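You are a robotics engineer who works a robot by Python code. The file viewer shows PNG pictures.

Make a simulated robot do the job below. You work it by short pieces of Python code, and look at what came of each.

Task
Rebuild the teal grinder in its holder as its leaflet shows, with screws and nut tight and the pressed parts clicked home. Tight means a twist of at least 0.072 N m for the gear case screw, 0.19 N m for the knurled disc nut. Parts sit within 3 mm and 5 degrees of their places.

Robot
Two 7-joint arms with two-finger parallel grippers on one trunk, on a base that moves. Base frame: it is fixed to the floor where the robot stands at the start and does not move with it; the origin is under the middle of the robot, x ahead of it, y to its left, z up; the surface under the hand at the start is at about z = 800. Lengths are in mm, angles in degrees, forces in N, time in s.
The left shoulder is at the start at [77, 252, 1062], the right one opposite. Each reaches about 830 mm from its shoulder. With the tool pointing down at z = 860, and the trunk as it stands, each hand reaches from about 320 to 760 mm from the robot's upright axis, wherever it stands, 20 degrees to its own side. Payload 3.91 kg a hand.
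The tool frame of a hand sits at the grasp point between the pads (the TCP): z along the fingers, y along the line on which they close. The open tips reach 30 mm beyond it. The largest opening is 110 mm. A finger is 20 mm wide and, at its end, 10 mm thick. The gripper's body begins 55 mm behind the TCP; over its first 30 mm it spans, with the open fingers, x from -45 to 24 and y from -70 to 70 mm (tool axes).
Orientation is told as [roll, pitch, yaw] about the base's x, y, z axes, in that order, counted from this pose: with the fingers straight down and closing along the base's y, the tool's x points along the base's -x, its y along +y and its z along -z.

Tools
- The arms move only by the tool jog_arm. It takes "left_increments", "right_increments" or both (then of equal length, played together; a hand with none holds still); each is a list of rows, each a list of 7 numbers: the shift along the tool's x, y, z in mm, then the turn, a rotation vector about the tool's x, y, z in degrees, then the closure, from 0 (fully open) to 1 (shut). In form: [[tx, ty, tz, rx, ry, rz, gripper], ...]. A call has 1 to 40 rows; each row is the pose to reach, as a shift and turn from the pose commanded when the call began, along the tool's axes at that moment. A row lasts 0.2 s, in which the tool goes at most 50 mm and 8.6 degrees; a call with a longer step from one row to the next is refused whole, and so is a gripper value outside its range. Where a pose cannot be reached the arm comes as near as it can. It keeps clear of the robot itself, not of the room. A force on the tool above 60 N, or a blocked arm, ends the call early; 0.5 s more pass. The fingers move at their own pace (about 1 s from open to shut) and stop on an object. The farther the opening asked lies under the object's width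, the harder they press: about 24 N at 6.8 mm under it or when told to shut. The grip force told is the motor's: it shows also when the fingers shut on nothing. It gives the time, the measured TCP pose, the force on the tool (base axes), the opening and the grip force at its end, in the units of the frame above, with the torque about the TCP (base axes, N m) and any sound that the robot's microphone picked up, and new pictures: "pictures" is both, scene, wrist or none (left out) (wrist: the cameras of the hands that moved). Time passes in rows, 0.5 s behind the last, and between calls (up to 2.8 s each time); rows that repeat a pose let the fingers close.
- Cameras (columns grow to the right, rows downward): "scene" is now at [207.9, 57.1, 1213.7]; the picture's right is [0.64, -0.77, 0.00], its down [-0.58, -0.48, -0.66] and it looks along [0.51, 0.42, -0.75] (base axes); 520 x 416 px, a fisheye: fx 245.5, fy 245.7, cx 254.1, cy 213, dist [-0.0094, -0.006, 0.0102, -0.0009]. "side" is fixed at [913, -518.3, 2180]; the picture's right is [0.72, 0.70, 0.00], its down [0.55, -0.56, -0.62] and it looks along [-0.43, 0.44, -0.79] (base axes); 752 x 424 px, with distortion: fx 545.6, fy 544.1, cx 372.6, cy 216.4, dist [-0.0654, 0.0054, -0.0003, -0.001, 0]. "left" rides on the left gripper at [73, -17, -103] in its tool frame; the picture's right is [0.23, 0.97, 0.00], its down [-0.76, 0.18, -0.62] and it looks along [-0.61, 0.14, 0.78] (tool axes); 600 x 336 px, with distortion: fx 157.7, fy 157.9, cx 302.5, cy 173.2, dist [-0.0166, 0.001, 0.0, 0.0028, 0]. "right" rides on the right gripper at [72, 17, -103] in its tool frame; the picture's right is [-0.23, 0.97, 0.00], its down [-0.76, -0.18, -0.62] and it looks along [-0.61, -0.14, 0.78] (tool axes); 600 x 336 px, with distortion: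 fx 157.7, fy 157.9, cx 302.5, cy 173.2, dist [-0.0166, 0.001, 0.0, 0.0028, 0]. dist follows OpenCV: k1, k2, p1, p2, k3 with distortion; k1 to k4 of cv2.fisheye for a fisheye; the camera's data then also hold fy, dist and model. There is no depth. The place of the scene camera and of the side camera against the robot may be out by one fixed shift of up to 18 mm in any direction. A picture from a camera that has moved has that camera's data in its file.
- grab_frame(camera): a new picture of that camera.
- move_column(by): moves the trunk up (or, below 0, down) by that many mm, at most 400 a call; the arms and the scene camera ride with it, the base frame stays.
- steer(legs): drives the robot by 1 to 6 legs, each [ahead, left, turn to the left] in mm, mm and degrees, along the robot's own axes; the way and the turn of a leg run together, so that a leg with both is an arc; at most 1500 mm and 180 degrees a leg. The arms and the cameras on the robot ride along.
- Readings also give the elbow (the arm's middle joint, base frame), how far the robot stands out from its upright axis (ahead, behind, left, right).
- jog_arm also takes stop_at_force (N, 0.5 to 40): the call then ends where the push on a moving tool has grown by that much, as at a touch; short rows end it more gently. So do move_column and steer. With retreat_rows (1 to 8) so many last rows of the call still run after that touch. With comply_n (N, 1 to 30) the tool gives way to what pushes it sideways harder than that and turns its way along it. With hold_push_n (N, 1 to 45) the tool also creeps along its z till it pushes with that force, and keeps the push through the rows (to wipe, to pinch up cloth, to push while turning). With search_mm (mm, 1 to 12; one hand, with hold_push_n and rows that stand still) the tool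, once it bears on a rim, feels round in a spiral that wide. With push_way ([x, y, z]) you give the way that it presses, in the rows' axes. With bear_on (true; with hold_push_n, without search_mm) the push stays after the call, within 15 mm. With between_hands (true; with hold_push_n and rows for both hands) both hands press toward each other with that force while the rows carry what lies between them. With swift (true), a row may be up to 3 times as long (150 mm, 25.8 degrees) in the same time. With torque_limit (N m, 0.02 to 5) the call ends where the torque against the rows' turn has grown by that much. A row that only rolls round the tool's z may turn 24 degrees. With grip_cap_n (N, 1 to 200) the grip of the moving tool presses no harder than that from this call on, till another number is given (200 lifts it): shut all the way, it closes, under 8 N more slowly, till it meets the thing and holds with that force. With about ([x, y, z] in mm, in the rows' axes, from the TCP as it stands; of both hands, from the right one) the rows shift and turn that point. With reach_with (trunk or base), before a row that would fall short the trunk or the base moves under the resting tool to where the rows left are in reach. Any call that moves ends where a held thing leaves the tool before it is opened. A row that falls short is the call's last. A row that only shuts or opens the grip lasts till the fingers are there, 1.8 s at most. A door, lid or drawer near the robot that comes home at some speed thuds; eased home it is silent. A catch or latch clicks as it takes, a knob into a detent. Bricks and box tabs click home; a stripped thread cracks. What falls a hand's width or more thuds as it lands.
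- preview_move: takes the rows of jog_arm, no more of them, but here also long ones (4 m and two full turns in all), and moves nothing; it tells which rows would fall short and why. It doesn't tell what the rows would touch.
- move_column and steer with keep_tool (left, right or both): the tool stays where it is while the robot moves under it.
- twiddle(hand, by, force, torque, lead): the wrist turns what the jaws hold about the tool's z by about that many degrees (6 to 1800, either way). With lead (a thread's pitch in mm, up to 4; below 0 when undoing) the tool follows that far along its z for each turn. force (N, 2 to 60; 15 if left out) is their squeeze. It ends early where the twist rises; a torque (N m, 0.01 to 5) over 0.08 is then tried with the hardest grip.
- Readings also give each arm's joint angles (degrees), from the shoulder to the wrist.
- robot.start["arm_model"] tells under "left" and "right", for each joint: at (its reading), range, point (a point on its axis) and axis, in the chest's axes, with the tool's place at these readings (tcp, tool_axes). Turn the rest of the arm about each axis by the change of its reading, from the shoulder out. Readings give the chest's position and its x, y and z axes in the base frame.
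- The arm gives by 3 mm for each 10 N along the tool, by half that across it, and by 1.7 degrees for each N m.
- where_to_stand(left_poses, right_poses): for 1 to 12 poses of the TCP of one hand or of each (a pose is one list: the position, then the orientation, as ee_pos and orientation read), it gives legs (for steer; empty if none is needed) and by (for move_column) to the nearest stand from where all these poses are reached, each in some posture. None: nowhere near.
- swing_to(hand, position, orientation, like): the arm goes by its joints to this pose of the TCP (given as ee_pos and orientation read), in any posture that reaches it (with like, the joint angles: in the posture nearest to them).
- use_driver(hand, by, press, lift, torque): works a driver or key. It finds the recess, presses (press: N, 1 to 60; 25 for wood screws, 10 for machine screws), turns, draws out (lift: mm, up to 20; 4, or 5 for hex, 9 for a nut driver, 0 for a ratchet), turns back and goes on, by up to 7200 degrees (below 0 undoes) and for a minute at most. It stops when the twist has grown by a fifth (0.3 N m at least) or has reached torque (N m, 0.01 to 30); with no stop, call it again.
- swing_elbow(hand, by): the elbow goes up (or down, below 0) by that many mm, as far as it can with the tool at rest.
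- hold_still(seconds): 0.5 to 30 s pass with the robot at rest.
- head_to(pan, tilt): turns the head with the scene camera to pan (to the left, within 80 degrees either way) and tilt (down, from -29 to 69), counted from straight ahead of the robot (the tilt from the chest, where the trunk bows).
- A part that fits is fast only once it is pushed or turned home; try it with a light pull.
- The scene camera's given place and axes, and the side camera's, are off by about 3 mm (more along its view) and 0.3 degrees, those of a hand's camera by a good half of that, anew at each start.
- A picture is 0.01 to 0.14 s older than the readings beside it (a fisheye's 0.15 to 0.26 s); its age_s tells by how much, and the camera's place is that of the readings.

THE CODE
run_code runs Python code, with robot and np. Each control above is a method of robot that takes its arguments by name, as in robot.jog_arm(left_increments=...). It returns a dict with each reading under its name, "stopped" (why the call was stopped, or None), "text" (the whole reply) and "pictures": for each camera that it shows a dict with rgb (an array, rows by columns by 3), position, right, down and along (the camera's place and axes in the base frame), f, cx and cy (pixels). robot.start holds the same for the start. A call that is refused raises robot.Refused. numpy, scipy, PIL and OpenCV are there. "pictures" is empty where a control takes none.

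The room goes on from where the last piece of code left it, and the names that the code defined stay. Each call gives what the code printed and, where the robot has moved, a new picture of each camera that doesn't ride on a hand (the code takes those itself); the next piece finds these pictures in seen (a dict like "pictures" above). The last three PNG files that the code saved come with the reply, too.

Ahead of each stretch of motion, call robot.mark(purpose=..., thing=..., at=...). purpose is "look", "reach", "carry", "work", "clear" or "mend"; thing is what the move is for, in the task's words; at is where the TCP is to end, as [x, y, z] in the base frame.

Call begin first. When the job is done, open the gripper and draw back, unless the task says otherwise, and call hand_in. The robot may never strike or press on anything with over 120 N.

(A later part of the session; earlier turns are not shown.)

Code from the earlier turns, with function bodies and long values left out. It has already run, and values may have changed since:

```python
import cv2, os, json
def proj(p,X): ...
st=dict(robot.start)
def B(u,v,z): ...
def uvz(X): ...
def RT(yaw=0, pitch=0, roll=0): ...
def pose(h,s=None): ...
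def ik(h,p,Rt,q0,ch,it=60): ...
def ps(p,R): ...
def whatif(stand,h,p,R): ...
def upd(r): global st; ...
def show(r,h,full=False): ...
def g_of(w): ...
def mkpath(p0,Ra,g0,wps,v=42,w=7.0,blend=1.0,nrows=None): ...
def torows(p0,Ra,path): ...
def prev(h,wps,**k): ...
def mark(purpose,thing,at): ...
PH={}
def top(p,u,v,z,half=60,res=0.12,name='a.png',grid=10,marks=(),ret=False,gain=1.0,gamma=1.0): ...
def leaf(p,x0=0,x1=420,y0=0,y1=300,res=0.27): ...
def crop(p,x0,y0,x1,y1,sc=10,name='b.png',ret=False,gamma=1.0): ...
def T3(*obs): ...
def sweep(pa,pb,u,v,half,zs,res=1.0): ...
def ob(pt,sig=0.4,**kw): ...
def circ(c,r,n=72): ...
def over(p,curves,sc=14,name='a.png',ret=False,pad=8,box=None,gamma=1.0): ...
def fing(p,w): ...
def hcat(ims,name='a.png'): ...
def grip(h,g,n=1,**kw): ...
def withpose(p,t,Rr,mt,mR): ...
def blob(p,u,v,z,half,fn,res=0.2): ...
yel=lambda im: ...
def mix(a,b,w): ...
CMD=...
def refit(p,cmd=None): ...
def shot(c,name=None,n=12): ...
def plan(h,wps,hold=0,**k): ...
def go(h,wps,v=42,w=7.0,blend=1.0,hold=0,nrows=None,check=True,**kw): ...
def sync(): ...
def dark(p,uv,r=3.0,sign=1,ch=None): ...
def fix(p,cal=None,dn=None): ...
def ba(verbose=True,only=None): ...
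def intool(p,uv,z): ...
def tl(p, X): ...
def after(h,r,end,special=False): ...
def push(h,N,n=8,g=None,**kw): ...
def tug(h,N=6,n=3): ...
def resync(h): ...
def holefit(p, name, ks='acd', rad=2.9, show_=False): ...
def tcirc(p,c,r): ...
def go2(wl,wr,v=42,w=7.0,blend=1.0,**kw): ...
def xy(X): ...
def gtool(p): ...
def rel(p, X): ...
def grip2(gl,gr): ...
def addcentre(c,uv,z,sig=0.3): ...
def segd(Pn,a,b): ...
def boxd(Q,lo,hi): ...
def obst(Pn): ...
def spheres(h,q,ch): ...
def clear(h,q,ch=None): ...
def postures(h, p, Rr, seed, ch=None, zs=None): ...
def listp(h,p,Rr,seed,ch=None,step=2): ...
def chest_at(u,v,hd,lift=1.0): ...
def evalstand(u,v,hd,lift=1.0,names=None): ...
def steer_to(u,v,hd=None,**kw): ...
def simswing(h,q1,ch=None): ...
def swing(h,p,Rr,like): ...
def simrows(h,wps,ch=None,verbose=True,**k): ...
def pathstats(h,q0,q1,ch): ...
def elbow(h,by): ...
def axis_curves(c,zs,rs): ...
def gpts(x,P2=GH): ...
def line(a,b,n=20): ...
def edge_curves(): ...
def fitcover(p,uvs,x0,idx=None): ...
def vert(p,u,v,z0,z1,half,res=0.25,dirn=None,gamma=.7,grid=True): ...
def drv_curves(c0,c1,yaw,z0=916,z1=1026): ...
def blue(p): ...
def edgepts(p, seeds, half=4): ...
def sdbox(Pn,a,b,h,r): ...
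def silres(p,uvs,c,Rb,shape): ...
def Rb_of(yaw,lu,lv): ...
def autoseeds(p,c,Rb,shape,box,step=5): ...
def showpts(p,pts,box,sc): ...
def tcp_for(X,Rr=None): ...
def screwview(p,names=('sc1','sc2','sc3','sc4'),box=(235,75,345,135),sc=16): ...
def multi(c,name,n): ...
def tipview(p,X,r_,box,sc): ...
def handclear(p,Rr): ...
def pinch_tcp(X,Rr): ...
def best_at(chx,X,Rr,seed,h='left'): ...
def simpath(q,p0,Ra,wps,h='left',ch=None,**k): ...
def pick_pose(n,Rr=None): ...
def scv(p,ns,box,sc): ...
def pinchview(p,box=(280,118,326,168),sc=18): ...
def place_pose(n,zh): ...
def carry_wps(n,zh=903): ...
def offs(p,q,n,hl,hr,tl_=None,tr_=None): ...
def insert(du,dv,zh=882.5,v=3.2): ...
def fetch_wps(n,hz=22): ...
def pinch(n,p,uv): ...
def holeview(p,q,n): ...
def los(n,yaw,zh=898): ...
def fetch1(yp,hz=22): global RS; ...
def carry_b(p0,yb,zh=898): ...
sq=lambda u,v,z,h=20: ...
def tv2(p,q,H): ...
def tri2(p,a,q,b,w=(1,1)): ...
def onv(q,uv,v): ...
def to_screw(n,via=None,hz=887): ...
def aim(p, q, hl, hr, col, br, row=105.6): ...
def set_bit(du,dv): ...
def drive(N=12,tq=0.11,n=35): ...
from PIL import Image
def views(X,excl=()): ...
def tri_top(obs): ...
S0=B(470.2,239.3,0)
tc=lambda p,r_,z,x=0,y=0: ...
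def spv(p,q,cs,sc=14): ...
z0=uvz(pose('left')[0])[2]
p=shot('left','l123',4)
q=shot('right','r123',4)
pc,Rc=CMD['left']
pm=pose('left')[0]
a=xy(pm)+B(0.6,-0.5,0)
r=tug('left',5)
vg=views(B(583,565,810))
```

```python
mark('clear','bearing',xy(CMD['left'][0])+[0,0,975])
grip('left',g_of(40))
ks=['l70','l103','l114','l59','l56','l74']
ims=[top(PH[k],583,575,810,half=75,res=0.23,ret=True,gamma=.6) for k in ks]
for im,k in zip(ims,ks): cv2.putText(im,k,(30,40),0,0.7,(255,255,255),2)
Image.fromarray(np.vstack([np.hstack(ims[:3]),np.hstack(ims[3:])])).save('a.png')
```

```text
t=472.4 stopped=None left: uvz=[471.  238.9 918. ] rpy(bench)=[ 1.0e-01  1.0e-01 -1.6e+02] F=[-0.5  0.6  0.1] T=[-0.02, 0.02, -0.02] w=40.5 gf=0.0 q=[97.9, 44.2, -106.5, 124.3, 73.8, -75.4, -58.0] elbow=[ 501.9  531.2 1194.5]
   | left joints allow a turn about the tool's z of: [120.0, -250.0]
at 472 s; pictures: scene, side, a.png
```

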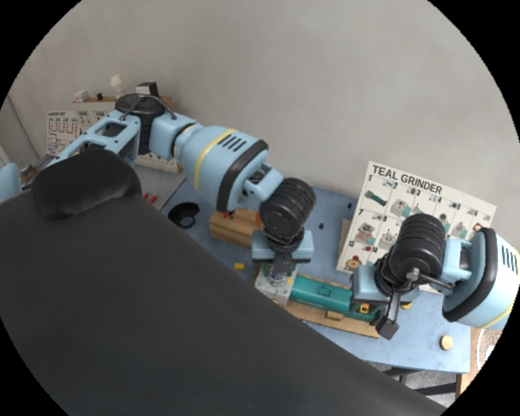

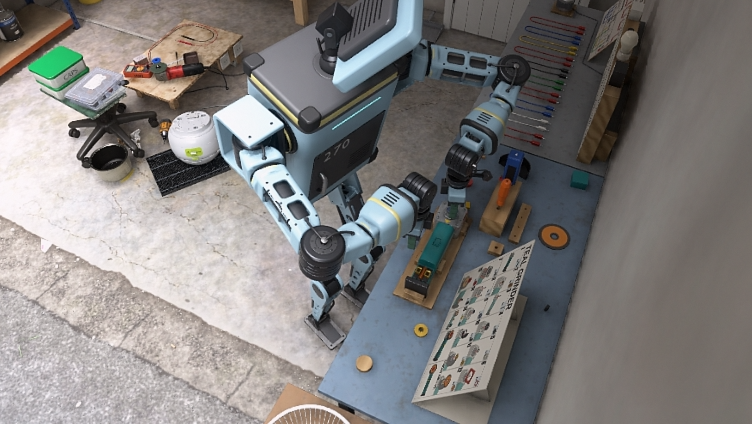

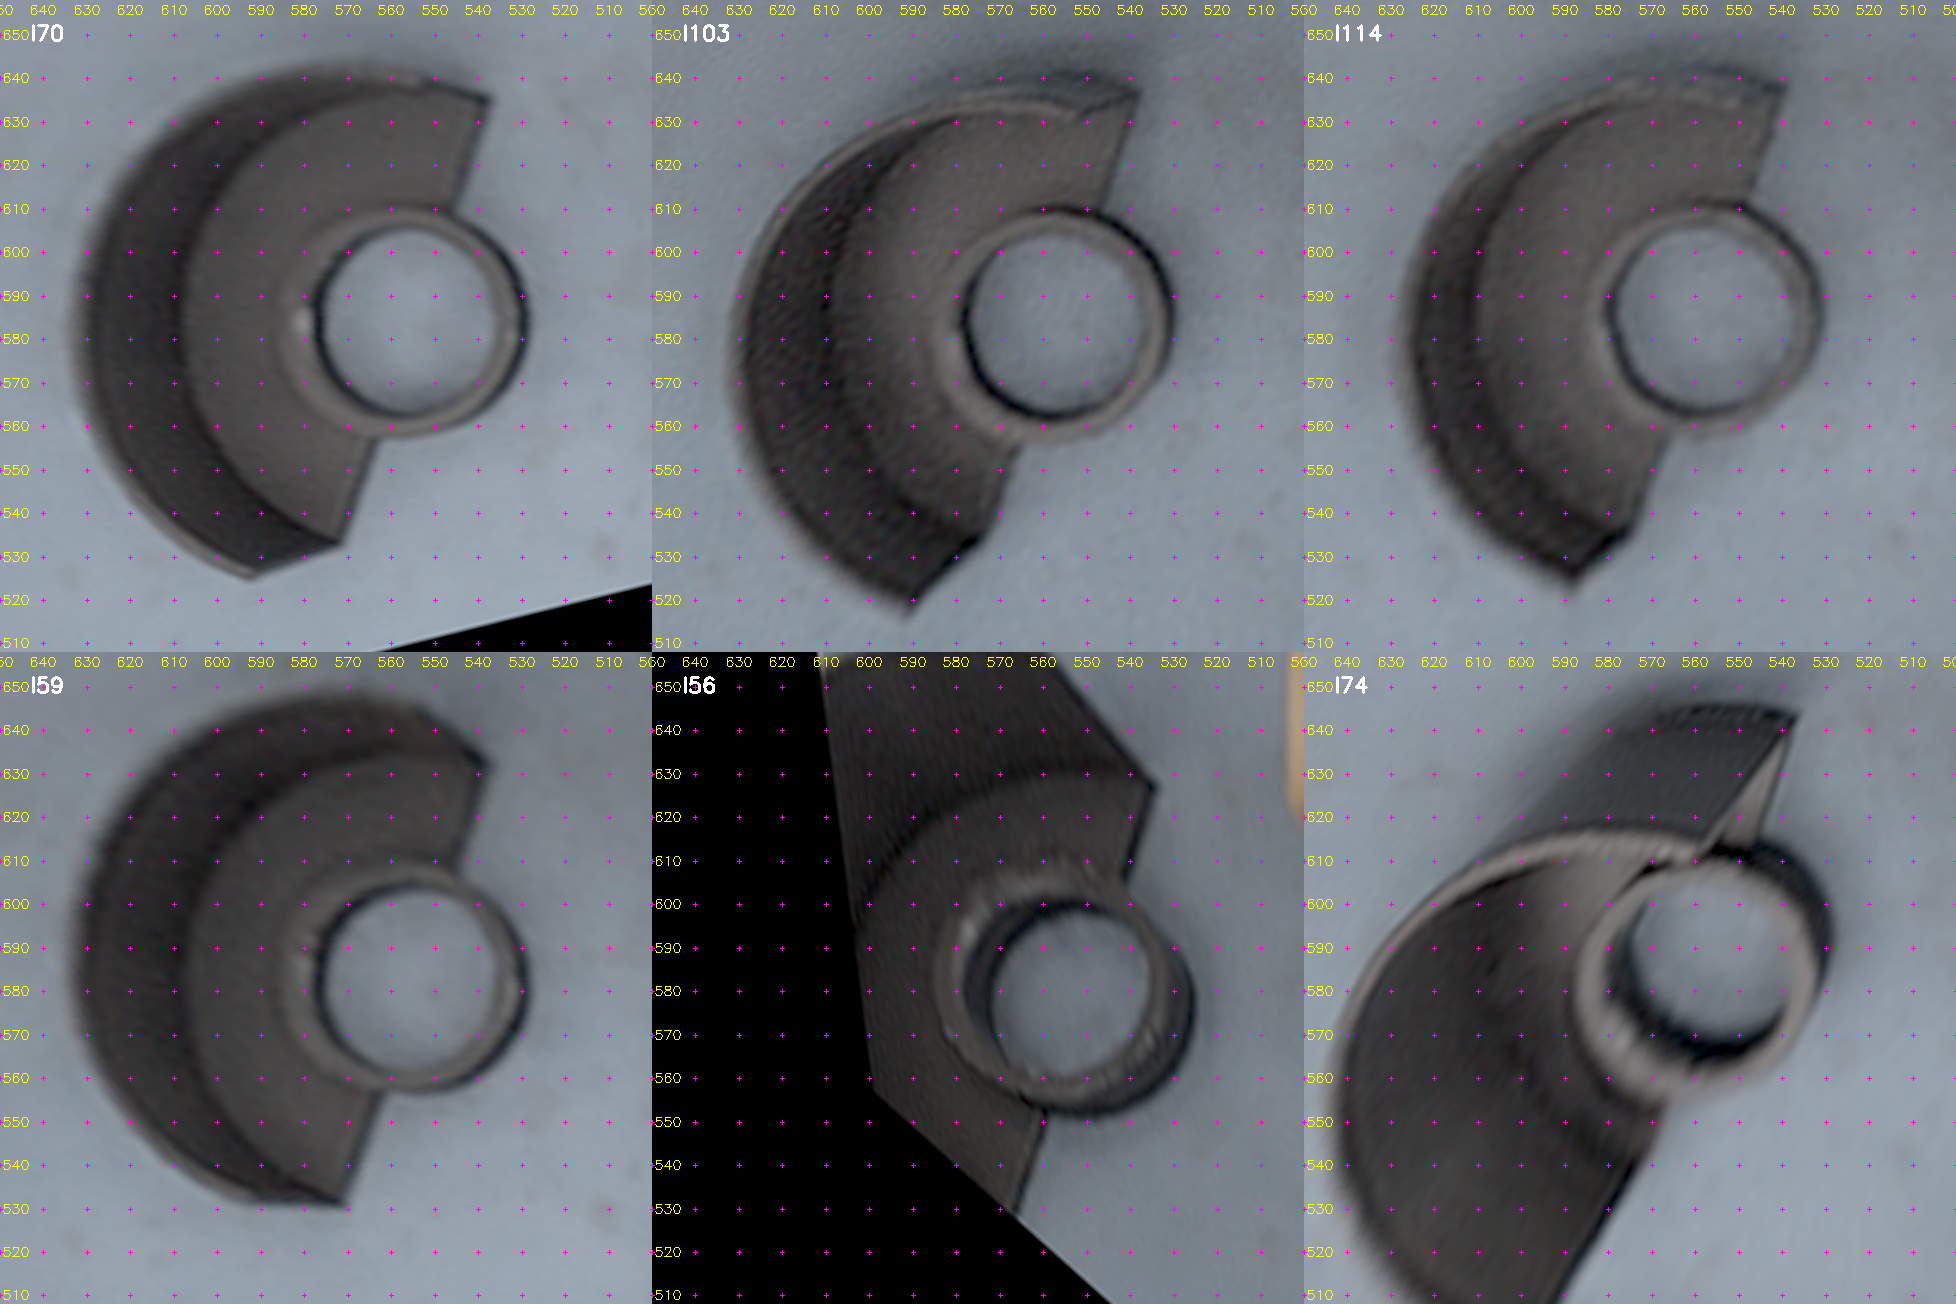

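```python
p0,Rc=CMD['left']; Gc=B(584,557.5,0)
def gpaths(yp,yq):
    y0=-160; m=lambda a,b,s: a+(b-a)*s
    w1=[(xy(p0)+[0,0,965],Rc,g_of(45)),(B(470,350,985),RT(m(y0,yp,.35)),g_of(55)),(B(490,490,975),RT(m(y0,yp,.75)),g_of(66)),(B(565,557,910),RT(yp),g_of(66)),(Gc+[0,0,865],RT(yp),g_of(66)),(Gc+[0,0,833],RT(yp),g_of(66))]
    w2=[(Gc+[0,0,870],RT(yp),1),(B(545,560,935),RT(m(yp,yq,.1)),1),(B(478,480,985),RT(m(yp,yq,.35)),1),(B(462,340,990),RT(m(yp,yq,.7)),1),(S0+[0,0,975],RT(yq),1),(S0+[0,0,910],RT(yq),1)]
    return w1,w2
for yp,yq in[(-108.4,-270),(71.6,-90)]:
    w1,w2=gpaths(yp,yq)
    s=simpath(st['left_joint angles'],p0,Rc,w1); print(yp,np.round(s[0]),s[1:])
    s=simpath(s[0],w1[-1][0],w1[-1][1],w2); print('   ',np.round(s[0]),s[1:])
```

```text
-108.4 [  94.   80. -116.   99.   82.  -55.  -68.] ((23, 'blue', 'body', (np.float64(517.0), np.float64(514.0), np.float64(952.0))), np.float64(0.3), 1203)
    [  99.   43. -109.  124.   73.  -74. -167.] ((34, 'block', 'body', (np.float64(584.0), np.float64(558.0), np.float64(835.0))), np.float64(0.2), 1194)
71.6 [  91.   80. -112.   99.   81.  -56.  112.] ((18, 'blue', 'cam', (np.float64(584.0), np.float64(558.0), np.float64(833.0))), np.float64(0.3), 1200)
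    [  96.   44. -106.  124.   72.  -76.   12.] ((18, 'blue', 'cam', (np.float64(584.0), np.float64(558.0), np.float64(835.0))), np.float64(0.2), 1183)
at 472 s; pictures: none, as the robot has not moved
```

```python
vf=views(B(526,-127,808)); print(vf[:14])
ks=[v[1] for v in vf[:40:5]]
ims=[top(PH[k],526,-127,808,half=32,res=0.14,ret=True,gamma=.9) for k in ks]
for im,k in zip(ims,ks): cv2.putText(im,k,(30,40),0,0.7,(255,255,255),2)
Image.fromarray(np.vstack([np.hstack(ims[:4]),np.hstack(ims[4:])])).save('a.png'); print([v for v in vf[:40:5]])
```

```text
[(11.3, 'r2', 58, 40), (10.4, 'r4', 42, 52), (10.3, 'r3', 42, 52), (9.3, 'r1', 62, 19), (7.8, 'r30', 36, -69), (6.4, 'l93', 23, -94), (6.3, 'l92', 25, -94), (5.8, 'l113', 44, -87), (5.2, 'l112', 44, -87), (5.1, 'r55', 52, -53), (5.1, 'r54', 52, -53), (5.1, 'r53', 52, -53), (5.1, 'r52', 52, -53), (5.1, 'r49', 52, -53)]
[(11.3, 'r2', 58, 40), (6.4, 'l93', 23, -94), (5.1, 'r54', 52, -53), (5.1, 'r47', 52, -53), (5.1, 'r40', 52, -53), (5.1, 'r35', 52, -53), (4.7, 'l111', 39, -96), (4.3, 'r96', 45, -45)]
at 472 s; pictures: a.png
```

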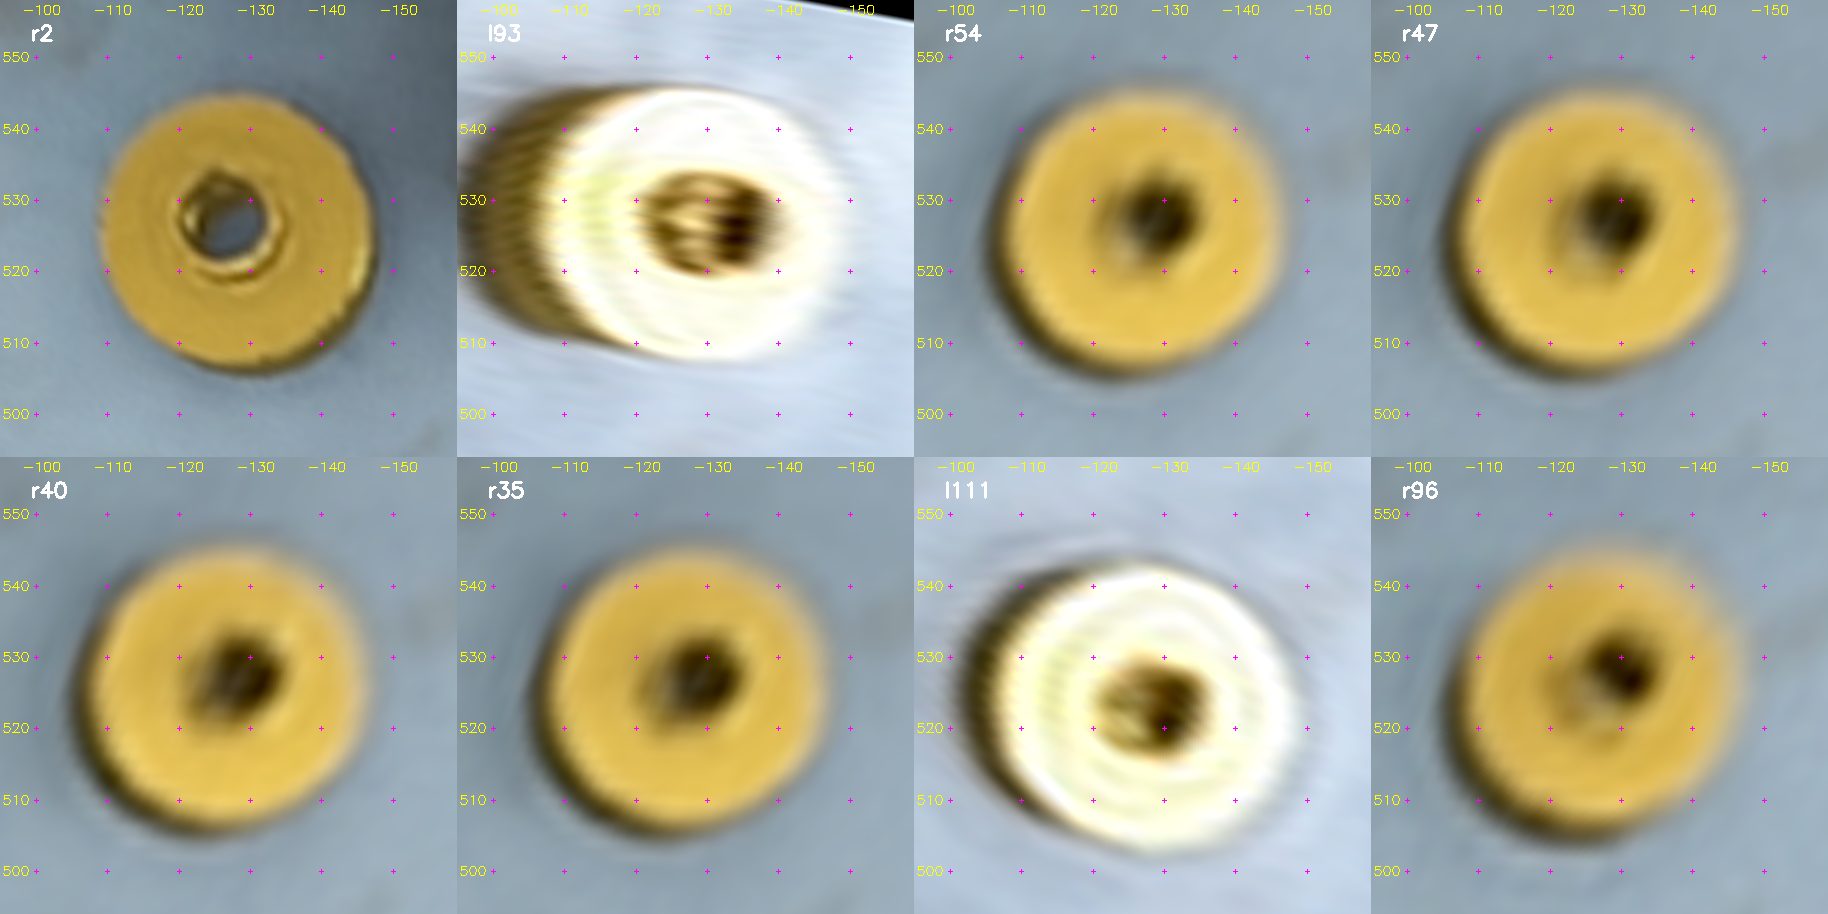

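```python
w1,w2=gpaths(-107,-268.6); RG=RT(-107)
wl=w1[:-1]
RF=RT(15); Fc=B(526,-127,0)
wr=[(B(470,-45,955),RF,g_of(45)),(Fc+B(-8,5,895),RF,g_of(50)),(Fc+[0,0,858],RF,g_of(50))]
try:
    s=simpath(st['right_joint angles'],*CMD['right'],wr+[(Fc+[0,0,831],RF,0)],h='right'); print(np.round(s[0]),s[1:])
    s=simpath(s[0],Fc+[0,0,831],RF,[(Fc+[0,0,900],RF,1),(B(470,50,975),RF,1),(S0+[0,0,975],RF,1),(S0+[0,0,930],RF,1)],h='right'); print(np.round(s[0]),s[1:])
except Exception as e: print('sim',e)
rl,_=plan('left',wl); rr,_=plan('right',wr); print(robot.preview_move(left_increments=rl)['text'][:300]); print(robot.preview_move(right_increments=rr)['text'][:300])
```

```text
[  87.   25.  -99.   75. -102.   70. -161.] ((36, 'leaflet', 'body', (np.float64(526.0), np.float64(-127.0), np.float64(831.0))), np.float64(0.2), 1131)
[  93.  -16.  -98.   75. -100.   83. -121.] ((38, 'leaflet', 'body', (np.float64(526.0), np.float64(-127.0), np.float64(835.0))), np.float64(0.3), 1163)
every row is in reach
every row is in reach
at 472 s; pictures: scene, side
```

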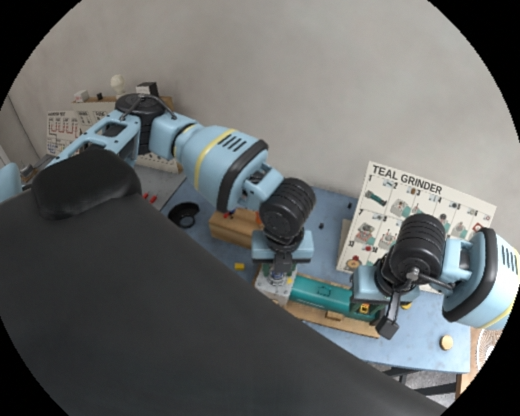

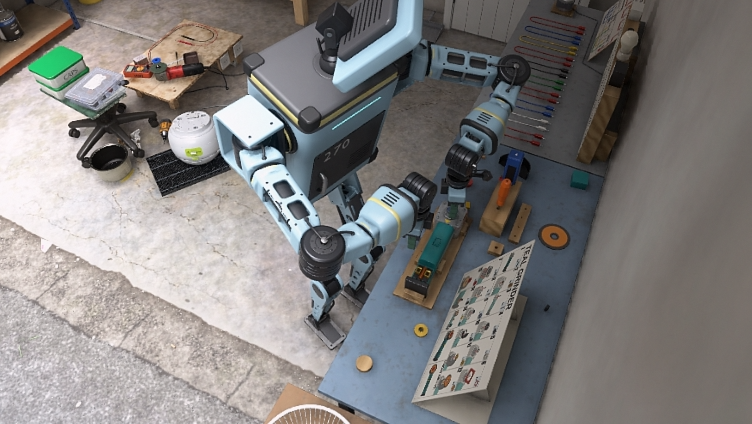

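```python
RF=RT(35); wr=[(B(470,-45,955),RT(22),g_of(45)),(Fc+B(-8,5,895),RF,g_of(50)),(Fc+[0,0,858],RF,g_of(50))]
wl=[(xy(CMD['left'][0])+[0,0,955],CMD['left'][1],g_of(45)),(xy(CMD['left'][0])+B(0,8,985),CMD['left'][1],g_of(48))]+w1[1:-1]
print([tuple(uvz(x[0]).round(0)) for x in plan('left',wl)[1][:4]])
print(simpath(st['right_joint angles'],*CMD['right'],wr+[(Fc+[0,0,831],RF,0)],h='right'))
mark('reach','guard',Gc+[0,0,833])
r=go2(wl,wr)
p=shot('left','l124',5); q=shot('right','r124',4)
hcat([top(p,584,570,810,half=65,res=0.13,ret=True,gamma=.6,marks=[(584,557.5,26),(584,557.5,21.5)]),top(q,526,-127,807,half=32,res=0.08,ret=True,gamma=.9,marks=[(526,-127,19)])])
```

```text
[(np.float64(471.0), np.float64(240.0), np.float64(931.0)), (np.float64(471.0), np.float64(243.0), np.float64(960.0)), (np.float64(471.0), np.float64(264.0), np.float64(983.0)), (np.float64(470.0), np.float64(299.0), np.float64(985.0))]
(array([  96.08393605,   25.09927059, -113.96827416,   79.57529582,
        -98.33862749,   61.12587606, -171.        ]), (37, 'leaflet', 'body', (np.float64(526.0), np.float64(-127.0), np.float64(831.0))), np.float64(31.0), 1173)
Traceback (most recent call last):
  File "code240", line 6, in <module>
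    r=go2(wl,wr)
  File "code49", line 6, in go2
    if not t.startswith('every row is in reach'): raise Exception('PREVIEW: '+t)
                                                  ^^^^^^^^^^^^^^^^^^^^^^^^^^^^^^
Exception: PREVIEW: right hand would fall short: row 11, 12, 13, 14 (row 11: joint 7 at its end (1 is at the shoulder); short by 4.0 mm and 0.0 degrees; another posture of the arm reaches the last pose; with reach_with the robot looks for a place from which the rows are in reach)
at 472 s; pictures: scene, side
```

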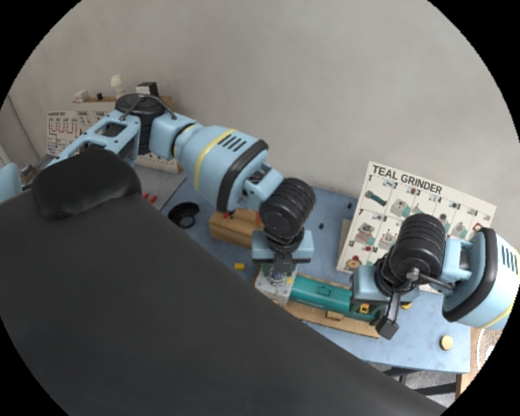

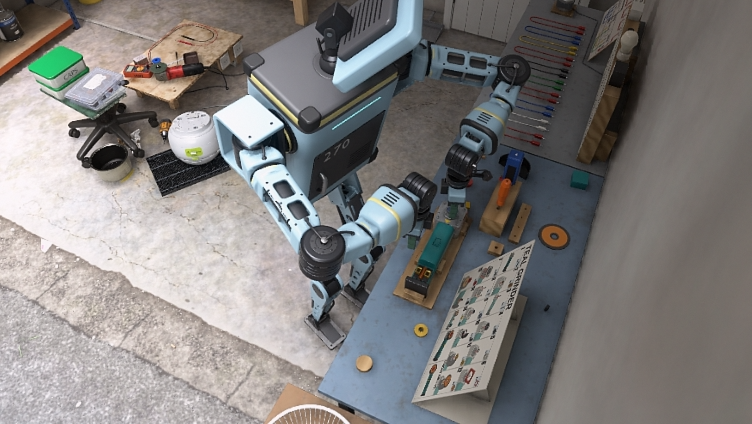

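```python
RF=RT(0); wr=[(B(470,-45,955),RT(5),g_of(45)),(Fc+B(-8,5,895),RF,g_of(50)),(Fc+[0,0,858],RF,g_of(50))]
print(simpath(st['right_joint angles'],*CMD['right'],wr+[(Fc+[0,0,831],RF,0)],h='right'))
r=go2(wl,wr)
p=shot('left','l124',5); q=shot('right','r124',4)
hcat([top(p,584,570,810,half=65,res=0.13,ret=True,gamma=.6,marks=[(584,557.5,26),(584,557.5,21.5)]),top(q,526,-127,807,half=32,res=0.08,ret=True,gamma=.9,marks=[(526,-127,19)])])
```

```text
(array([  86.40574314,   25.23984161,  -98.50355934,   75.05695321,
       -102.2807294 ,   70.48449577, -145.98516849]), (47, 'leaflet', 'body', (np.float64(526.0), np.float64(-127.0), np.float64(831.0))), np.float64(0.2), 1129)
t=475.8 stopped=None left: uvz=[585.2 557.1 864.9] rpy(bench)=[-1.00e-01  0.00e+00 -1.07e+02] F=[-0.1  0.4  0.2] T=[0.02, -0.01, -0.02] w=66.3 gf=0.1 q=[94.6, 82.8, -111.1, 101.6, 81.8, -60.6, -66.7] elbow=[ 366.5  704.5 1210.9]
   | left joints allow a turn about the tool's z of: [100.0, -230.0]
   | right joints allow a turn about the tool's z of: [350.0, -20.0]
    err [ 1.2 -0.4 -0.1] 14 rows
t=475.8 stopped=None right: uvz=[ 525.6 -127.3  859.7] rpy(bench)=[ 0.2 -0.2  0.1] F=[-0.3  0.2 -0.1] T=[0.0, 0.01, -0.01] w=50.0 gf=0.1 q=[88.1, 26.6, -97.1, 77.9, -101.4, 73.1, -145.4] elbow=[ 266.4 -269.2 1141.6]
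   | left joints allow a turn about the tool's z of: [100.0, -230.0]
   | right joints allow a turn about the tool's z of: [350.0, -20.0]
    err [-0.4 -0.3  1.7] 14 rows
at 476 s; pictures: scene, side, a.png
```

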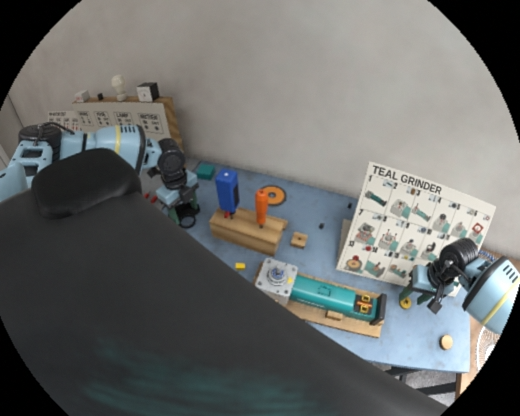

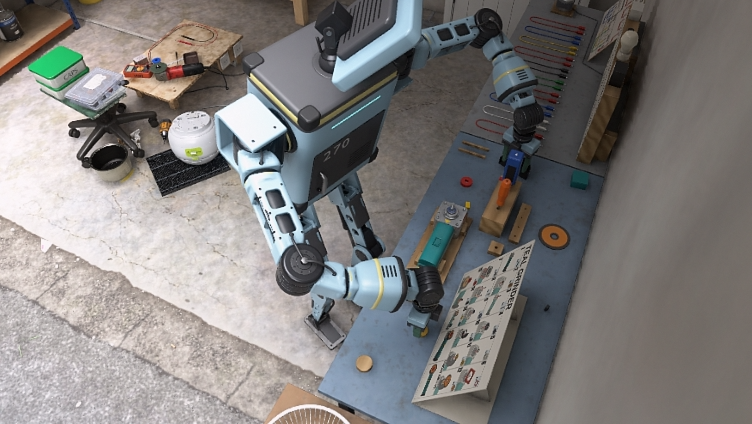

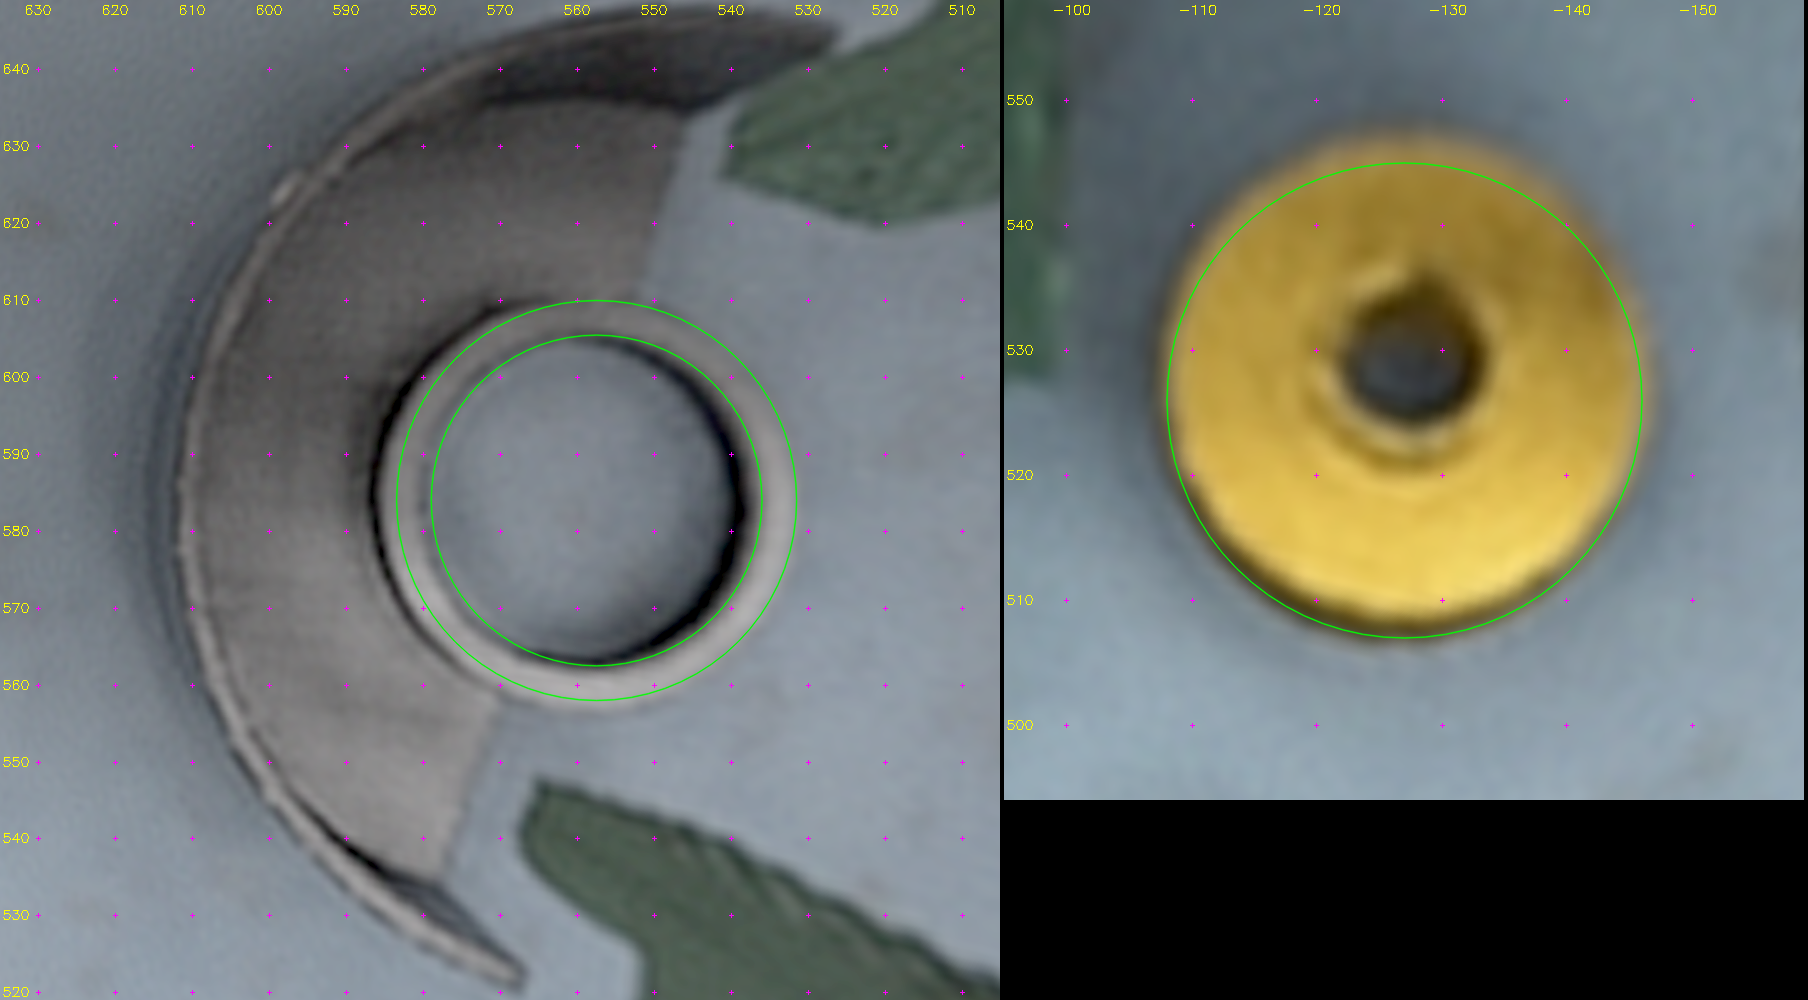

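```python
d=xy(B(583.3,558.4,0)-tl(p,[0,0,55])[0]); print(uvz(d))
pc,Rc=CMD['left']; a=xy(pc+d); RG=RT(-107.6)
r=go('left',[(a+[0,0,846],RG,g_of(62))],v=12)
r=go('left',[(a+[0,0,829],RG,g_of(62))],v=2.4,stop_at_force=3)
p=shot('left','l125',4)
hcat([top(p,584,570,810,half=65,res=0.13,ret=True,gamma=.6,marks=[(*uvz(tl(p,[0,0,24])[0])[:2],26),(*uvz(tl(p,[0,0,24])[0])[:2],21.5)])])
```

```text
[-1.   0.9  0. ]
t=476.9 stopped=None left: uvz=[582.  559.7 844.9] rpy(bench)=[-1.000e-01  3.000e-01 -1.075e+02] F=[-0.1  0.3 -0.3] T=[0.02, 0.0, -0.01] w=62.3 gf=0.0 q=[92.2, 81.4, -111.9, 99.8, 81.3, -57.4, -67.0] elbow=[ 366.4  701.  1204.6]
   | left joints allow a turn about the tool's z of: [100.0, -240.0]
    err [-1.3  1.4 -1.1] [0.3  0.11 0.1 ] 4 rows
t=479.1 stopped=stopped in row 8 (left hand): the force on the tool changed by as much as was asked; the commanded pose now lies on the row's line, as far along as the tool got left: uvz=[582.8 559.  833.3] rpy(bench)=[   0.     0.3 -107.5] F=[ 0.2  0.3 -0.2] T=[0.04, 0.0, 0.0] w=62.3 gf=0.2 q=[90.6, 80.2, -112.3, 98.3, 81.2, -55.4, -66.9] elbow=[ 371.9  697.9 1201. ]
   | left joints allow a turn about the tool's z of: [100.0, -240.0]
   | stopped in row 8 (left hand): the force on the tool changed by as much as was asked; the commanded pose now lies on the row's line, as far along as the tool got
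    err [-0.5  0.7  4.3] [0.3  0.01 0.1 ] 9 rows
at 479 s; pictures: scene, side, a.png
```

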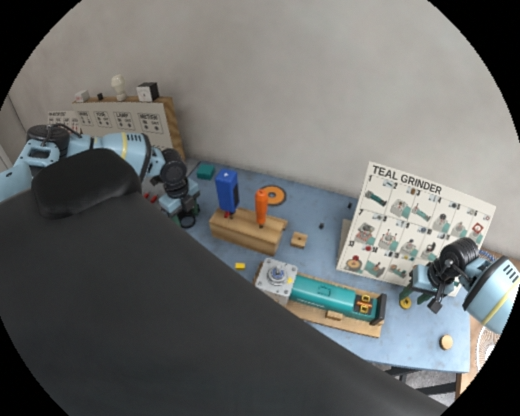

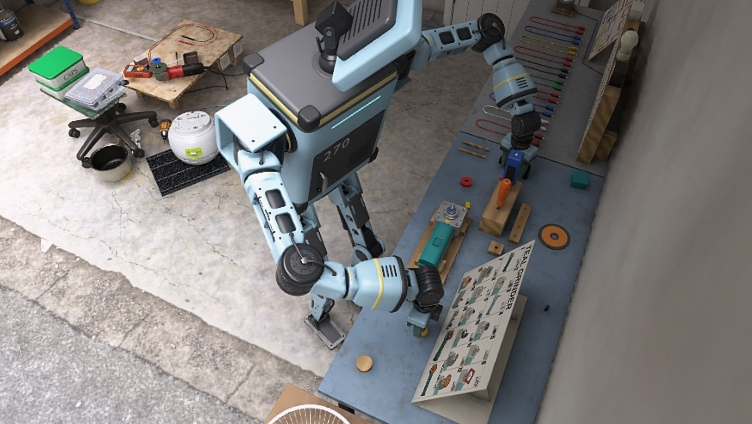

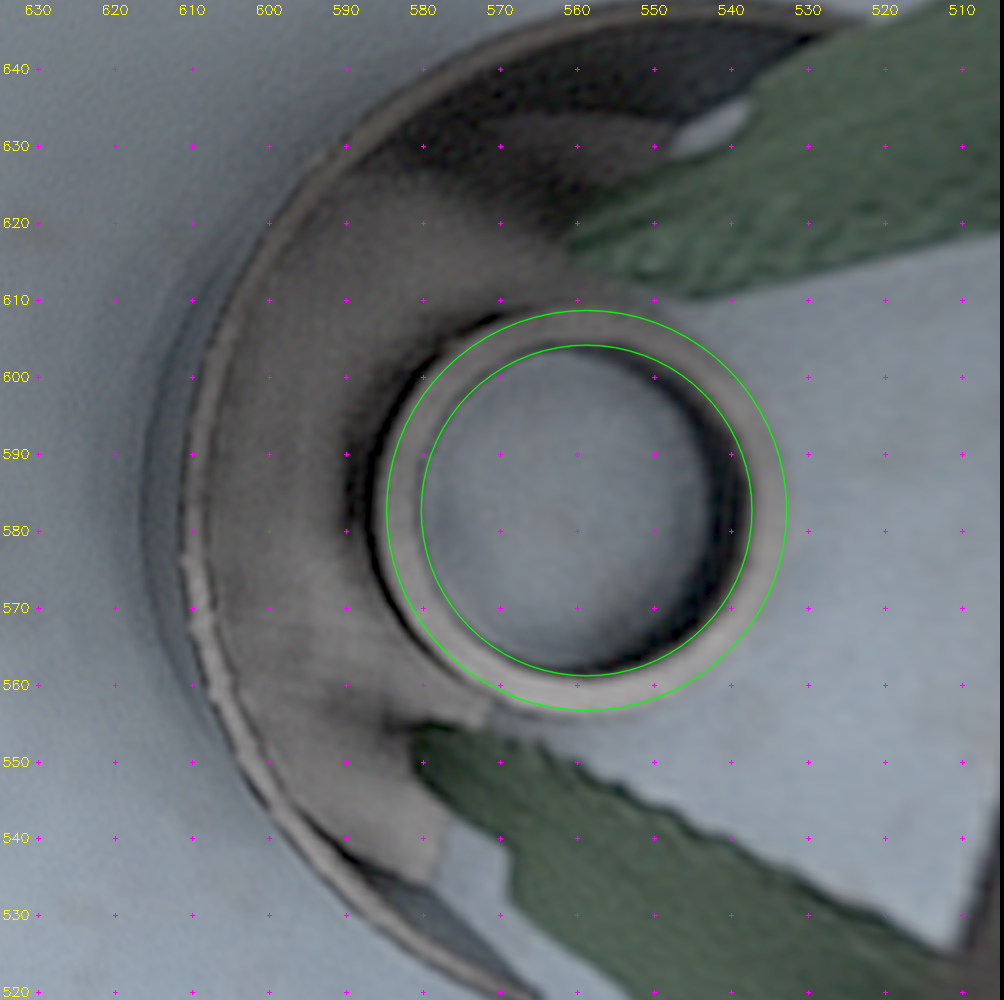

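```python
r=grip('left',1.0)
p=shot('left','l126',4)
pc,Rc=CMD['left']; yp=-107.6; yq=-269.6; m=lambda s: yp+(yq-yp)*s
w2=[(pc+[0,0,35],Rc,1.),(B(545,562,930),RT(m(.1)),1.),(B(478,480,985),RT(m(.35)),1.),(B(462,340,990),RT(m(.7)),1.),(S0+[0,0,980],RT(yq),1.),(S0+[0,0,955],RT(yq),1.),(S0+[0,0,928],RT(yq),1.)]
print(simpath(st['left_joint angles'],pc,Rc,w2))
mark('carry','guard',S0+[0,0,910])
r=go('left',w2,v=36,w=6.5)
p=shot('left','l127',5)
hcat([top(p,470,230,899,half=65,res=0.13,ret=True,gamma=.6,marks=[(*uvz(tl(p,[0,0,24])[0])[:2],26)]),over(p,[tc(p,21.5,23.3),tc(p,21.5,33.3),circ(S0+[0,0,887],21),circ(S0+[0,0,890.5],14),circ(S0+[0,0,920],5)],11,box=(262,108,344,190),ret=True,gamma=.7)])
```

```text
t=480.0 stopped=None left: uvz=[581.5 558.3 833.1] rpy(bench)=[   0.     0.3 -107.5] F=[-0.6 -0.8  0.3] T=[-0.03, 0.04, -0.03] w=53.5 gf=23.8 q=[90.6, 80.2, -112.2, 98.6, 81.0, -55.4, -66.7] elbow=[ 371.9  697.9 1201. ]
   | left joints allow a turn about the tool's z of: [100.0, -240.0]
(array([  97.57876315,   44.48497847, -104.88555839,  124.97999613,
         74.72893616,  -76.96430953, -167.61427873]), (35, 'block', 'body', (np.float64(583.0), np.float64(559.0), np.float64(836.0))), np.float64(0.2), 1194)
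t=486.4 stopped=None left: uvz=[469.3 238.8 928.9] rpy(bench)=[ 0.3  0.1 90.2] F=[-0.6 -0.9 -2.1] T=[0.01, 0.03, 0.0] w=53.5 gf=24.4 q=[97.0, 45.0, -104.0, 125.1, 74.9, -77.3, -168.3] elbow=[ 504.3  535.9 1195. ]
   | left joints allow a turn about the tool's z of: [0.0, -350.0]
    err [-0.9 -0.5  0.9] [-0.19  0.25 -0.2 ] 30 rows
at 486 s; pictures: scene, side, a.png
```

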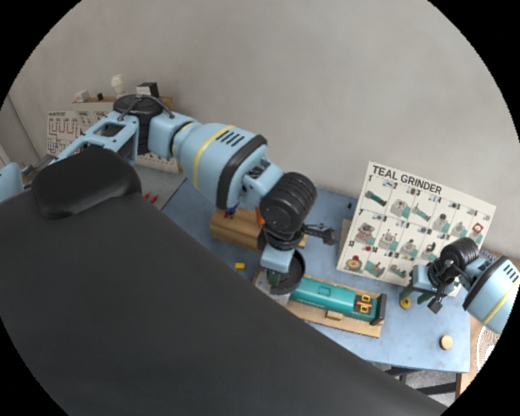

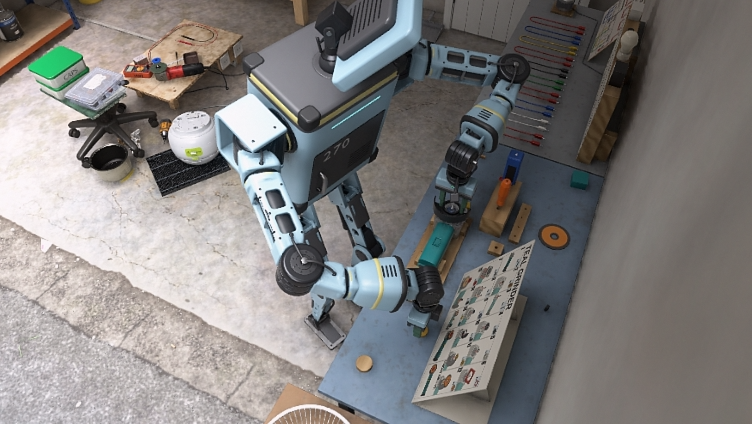

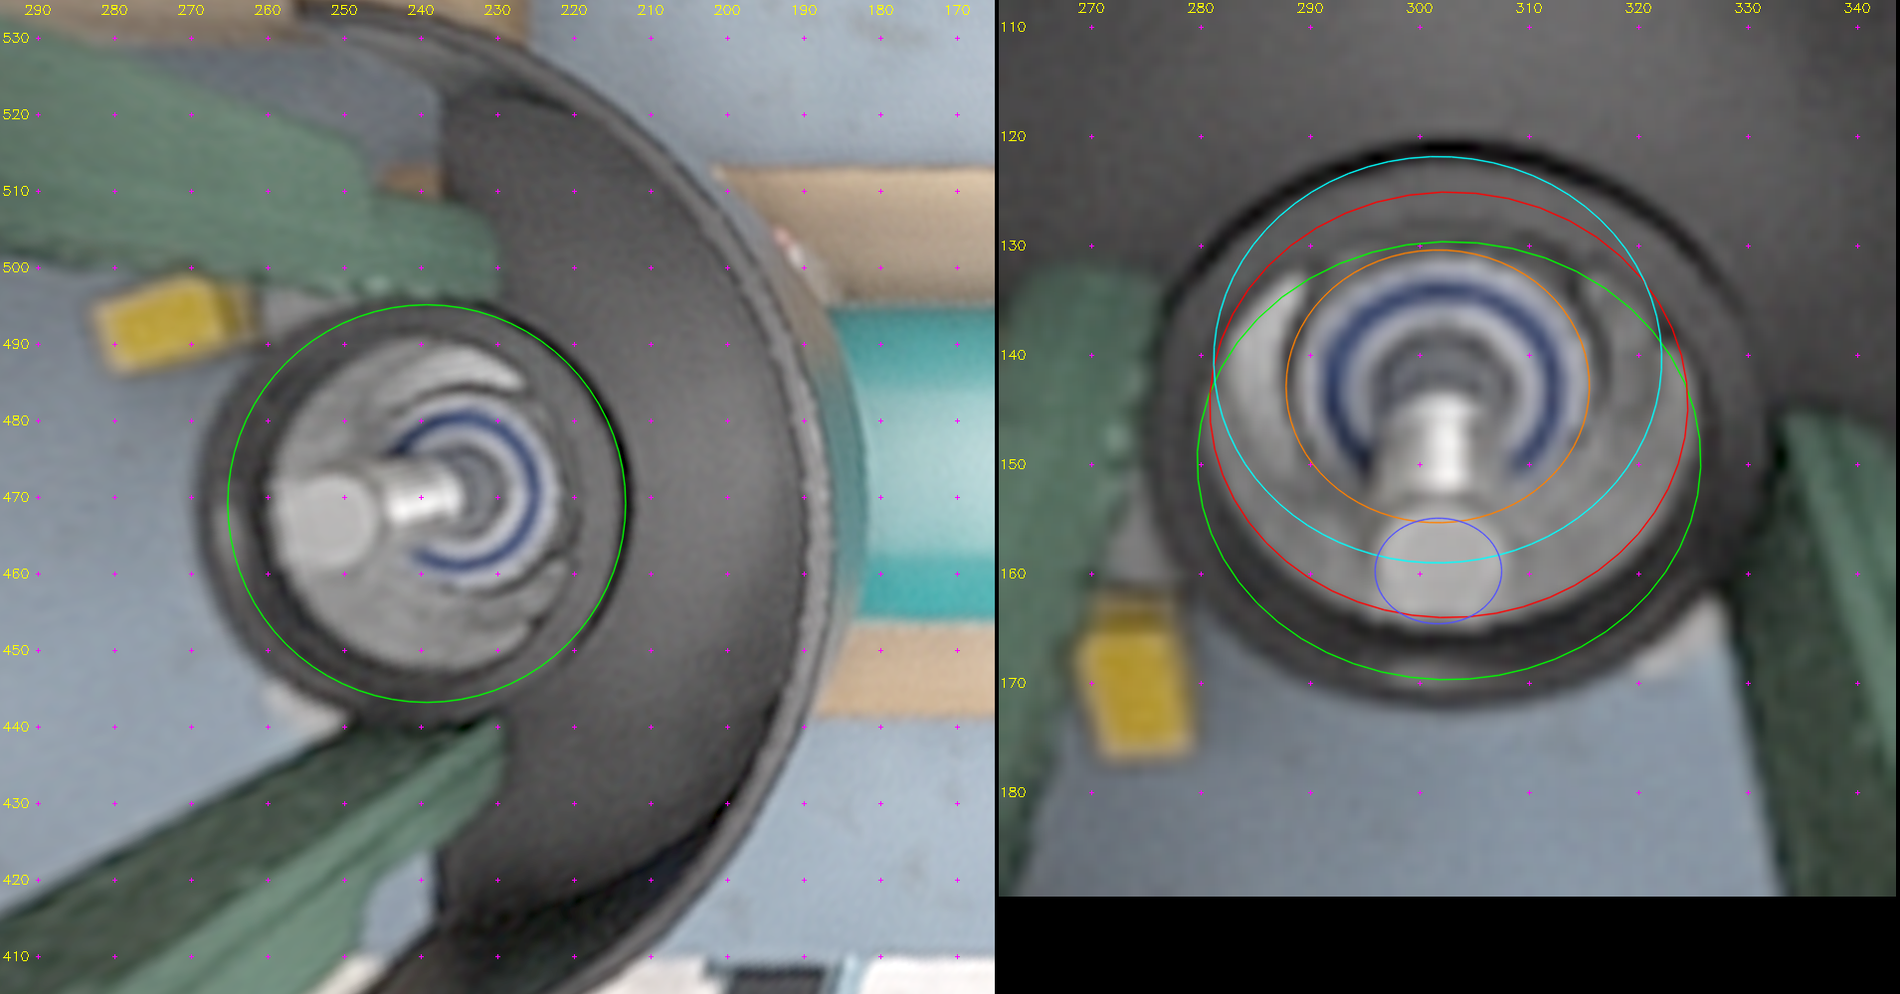

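```python
from scipy.optimize import least_squares
from scipy.ndimage import map_coordinates, gaussian_filter
def ringfit(p,c,r_,angs,sign,chan=None,w=2.5,mode='edge',Rp=None):
    # finds a circle's edge near (c, r_) on the level plane through c; angs in degrees in the bench frame; sign +1: brighter outside
    img=p.get('fl',p['rgb']).astype(float); g=img.mean(2) if chan is None else chan(img); pts=[]
    for a in angs:
        e=B(np.cos(np.radians(a)),np.sin(np.radians(a)),0); rr=np.arange(r_-w,r_+w,0.05); uv=proj(p,c+rr[:,None]*e)
        v=map_coordinates(g,[uv[:,1],uv[:,0]],order=3); v=gaussian_filter(v,6); s=sign*np.gradient(v) if mode=='edge' else sign*v
        i=s.argmax()
        if 3<i<len(rr)-4: pts.append(c+rr[i]*e)
    P=np.array(pts); f=least_squares(lambda x:np.linalg.norm(P[:,:2]-x[:2],axis=1)-x[2],[c[0],c[1],r_],loss='soft_l1',f_scale=.2)
    X=np.array([f.x[0],f.x[1],c[2]]); print('centre',(uvz(X)),'r',round(f.x[2],2),'n',len(P),'rms',round(float(np.std(f.fun)),2)); return X
blue=lambda im: im[...,2]-im[...,0]
Xb=ringfit(p,S0+[0,0,890.5],10.4,range(-215,40,8),1,chan=blue,mode='peak')
zt=tl(p,[0,0,23.3])[0]; zb=tl(p,[0,0,33.3])[0]
print('axis',uvz(zt),uvz(zb))
Xo=ringfit(p,zt,27,list(range(40,150,6)),1,w=2)
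Xi=ringfit(p,zb,22,list(range(10,70,5))+list(range(125,180,5)),-1,w=2)
Xn=ringfit(p,zt,27.5,list(range(-150,-25,6)),-1,w=2)
```

```text
centre [469.5 239.2 890.5] r 10.16 n 32 rms 0.14
axis [469.2 239.3 905.6] [469.2 239.3 895.6]
centre [469.2 238.5 905.6] r 26.54 n 19 rms 0.37
centre [468.8 239.5 895.6] r 22.05 n 23 rms 0.14
centre [469.3 237.7 905.6] r 25.88 n 21 rms 0.13
at 486 s; pictures: none, as the robot has not moved
```

```python
pc,Rc=CMD['left']; a=pc+B(0.6,0.1,0); Rq=RT(-269.7)
r=go('left',[(a-[0,0,3],Rq,1.0),(xy(a)+[0,0,906],Rq,1.0)],v=2.2,stop_at_force=4,blend=0)
p=shot('left','l128',4); print('ring bottom',uvz(tl(p,[0,0,33.3])[0]))
hcat([over(p,[tc(p,22,23.3),circ(S0+[0,0,887],21),circ(S0+[0,0,890.5],14),circ(S0+[0,0,920],5)],11,box=(262,108,344,190),ret=True,gamma=.7)])
```

```text
t=489.4 stopped=stopped in row 12 (left hand): the force on the tool changed by as much as was asked; the commanded pose now lies on the row's line, as far along as the tool got left: uvz=[470.3 239.9 911.4] rpy(bench)=[ 0.1  0.3 90.2] F=[-1.3  0.3 -2.5] T=[0.04, -0.16, -0.03] w=53.5 gf=24.0 q=[94.9, 44.5, -105.0, 123.8, 72.2, -75.9, -168.3] elbow=[ 500.3  537.2 1182.3]
   | left joints allow a turn about the tool's z of: [0.0, -360.0]
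   | heard: snap
   | stopped in row 12 (left hand): the force on the tool changed by as much as was asked; the commanded pose now lies on the row's line, as far along as the tool got
    err [-0.2  0.7  5.4] [-0.32 -0.   -0.1 ] 13 rows
ring bottom [470.1 240.  877.7]
at 489 s; pictures: scene, side, a.png
```

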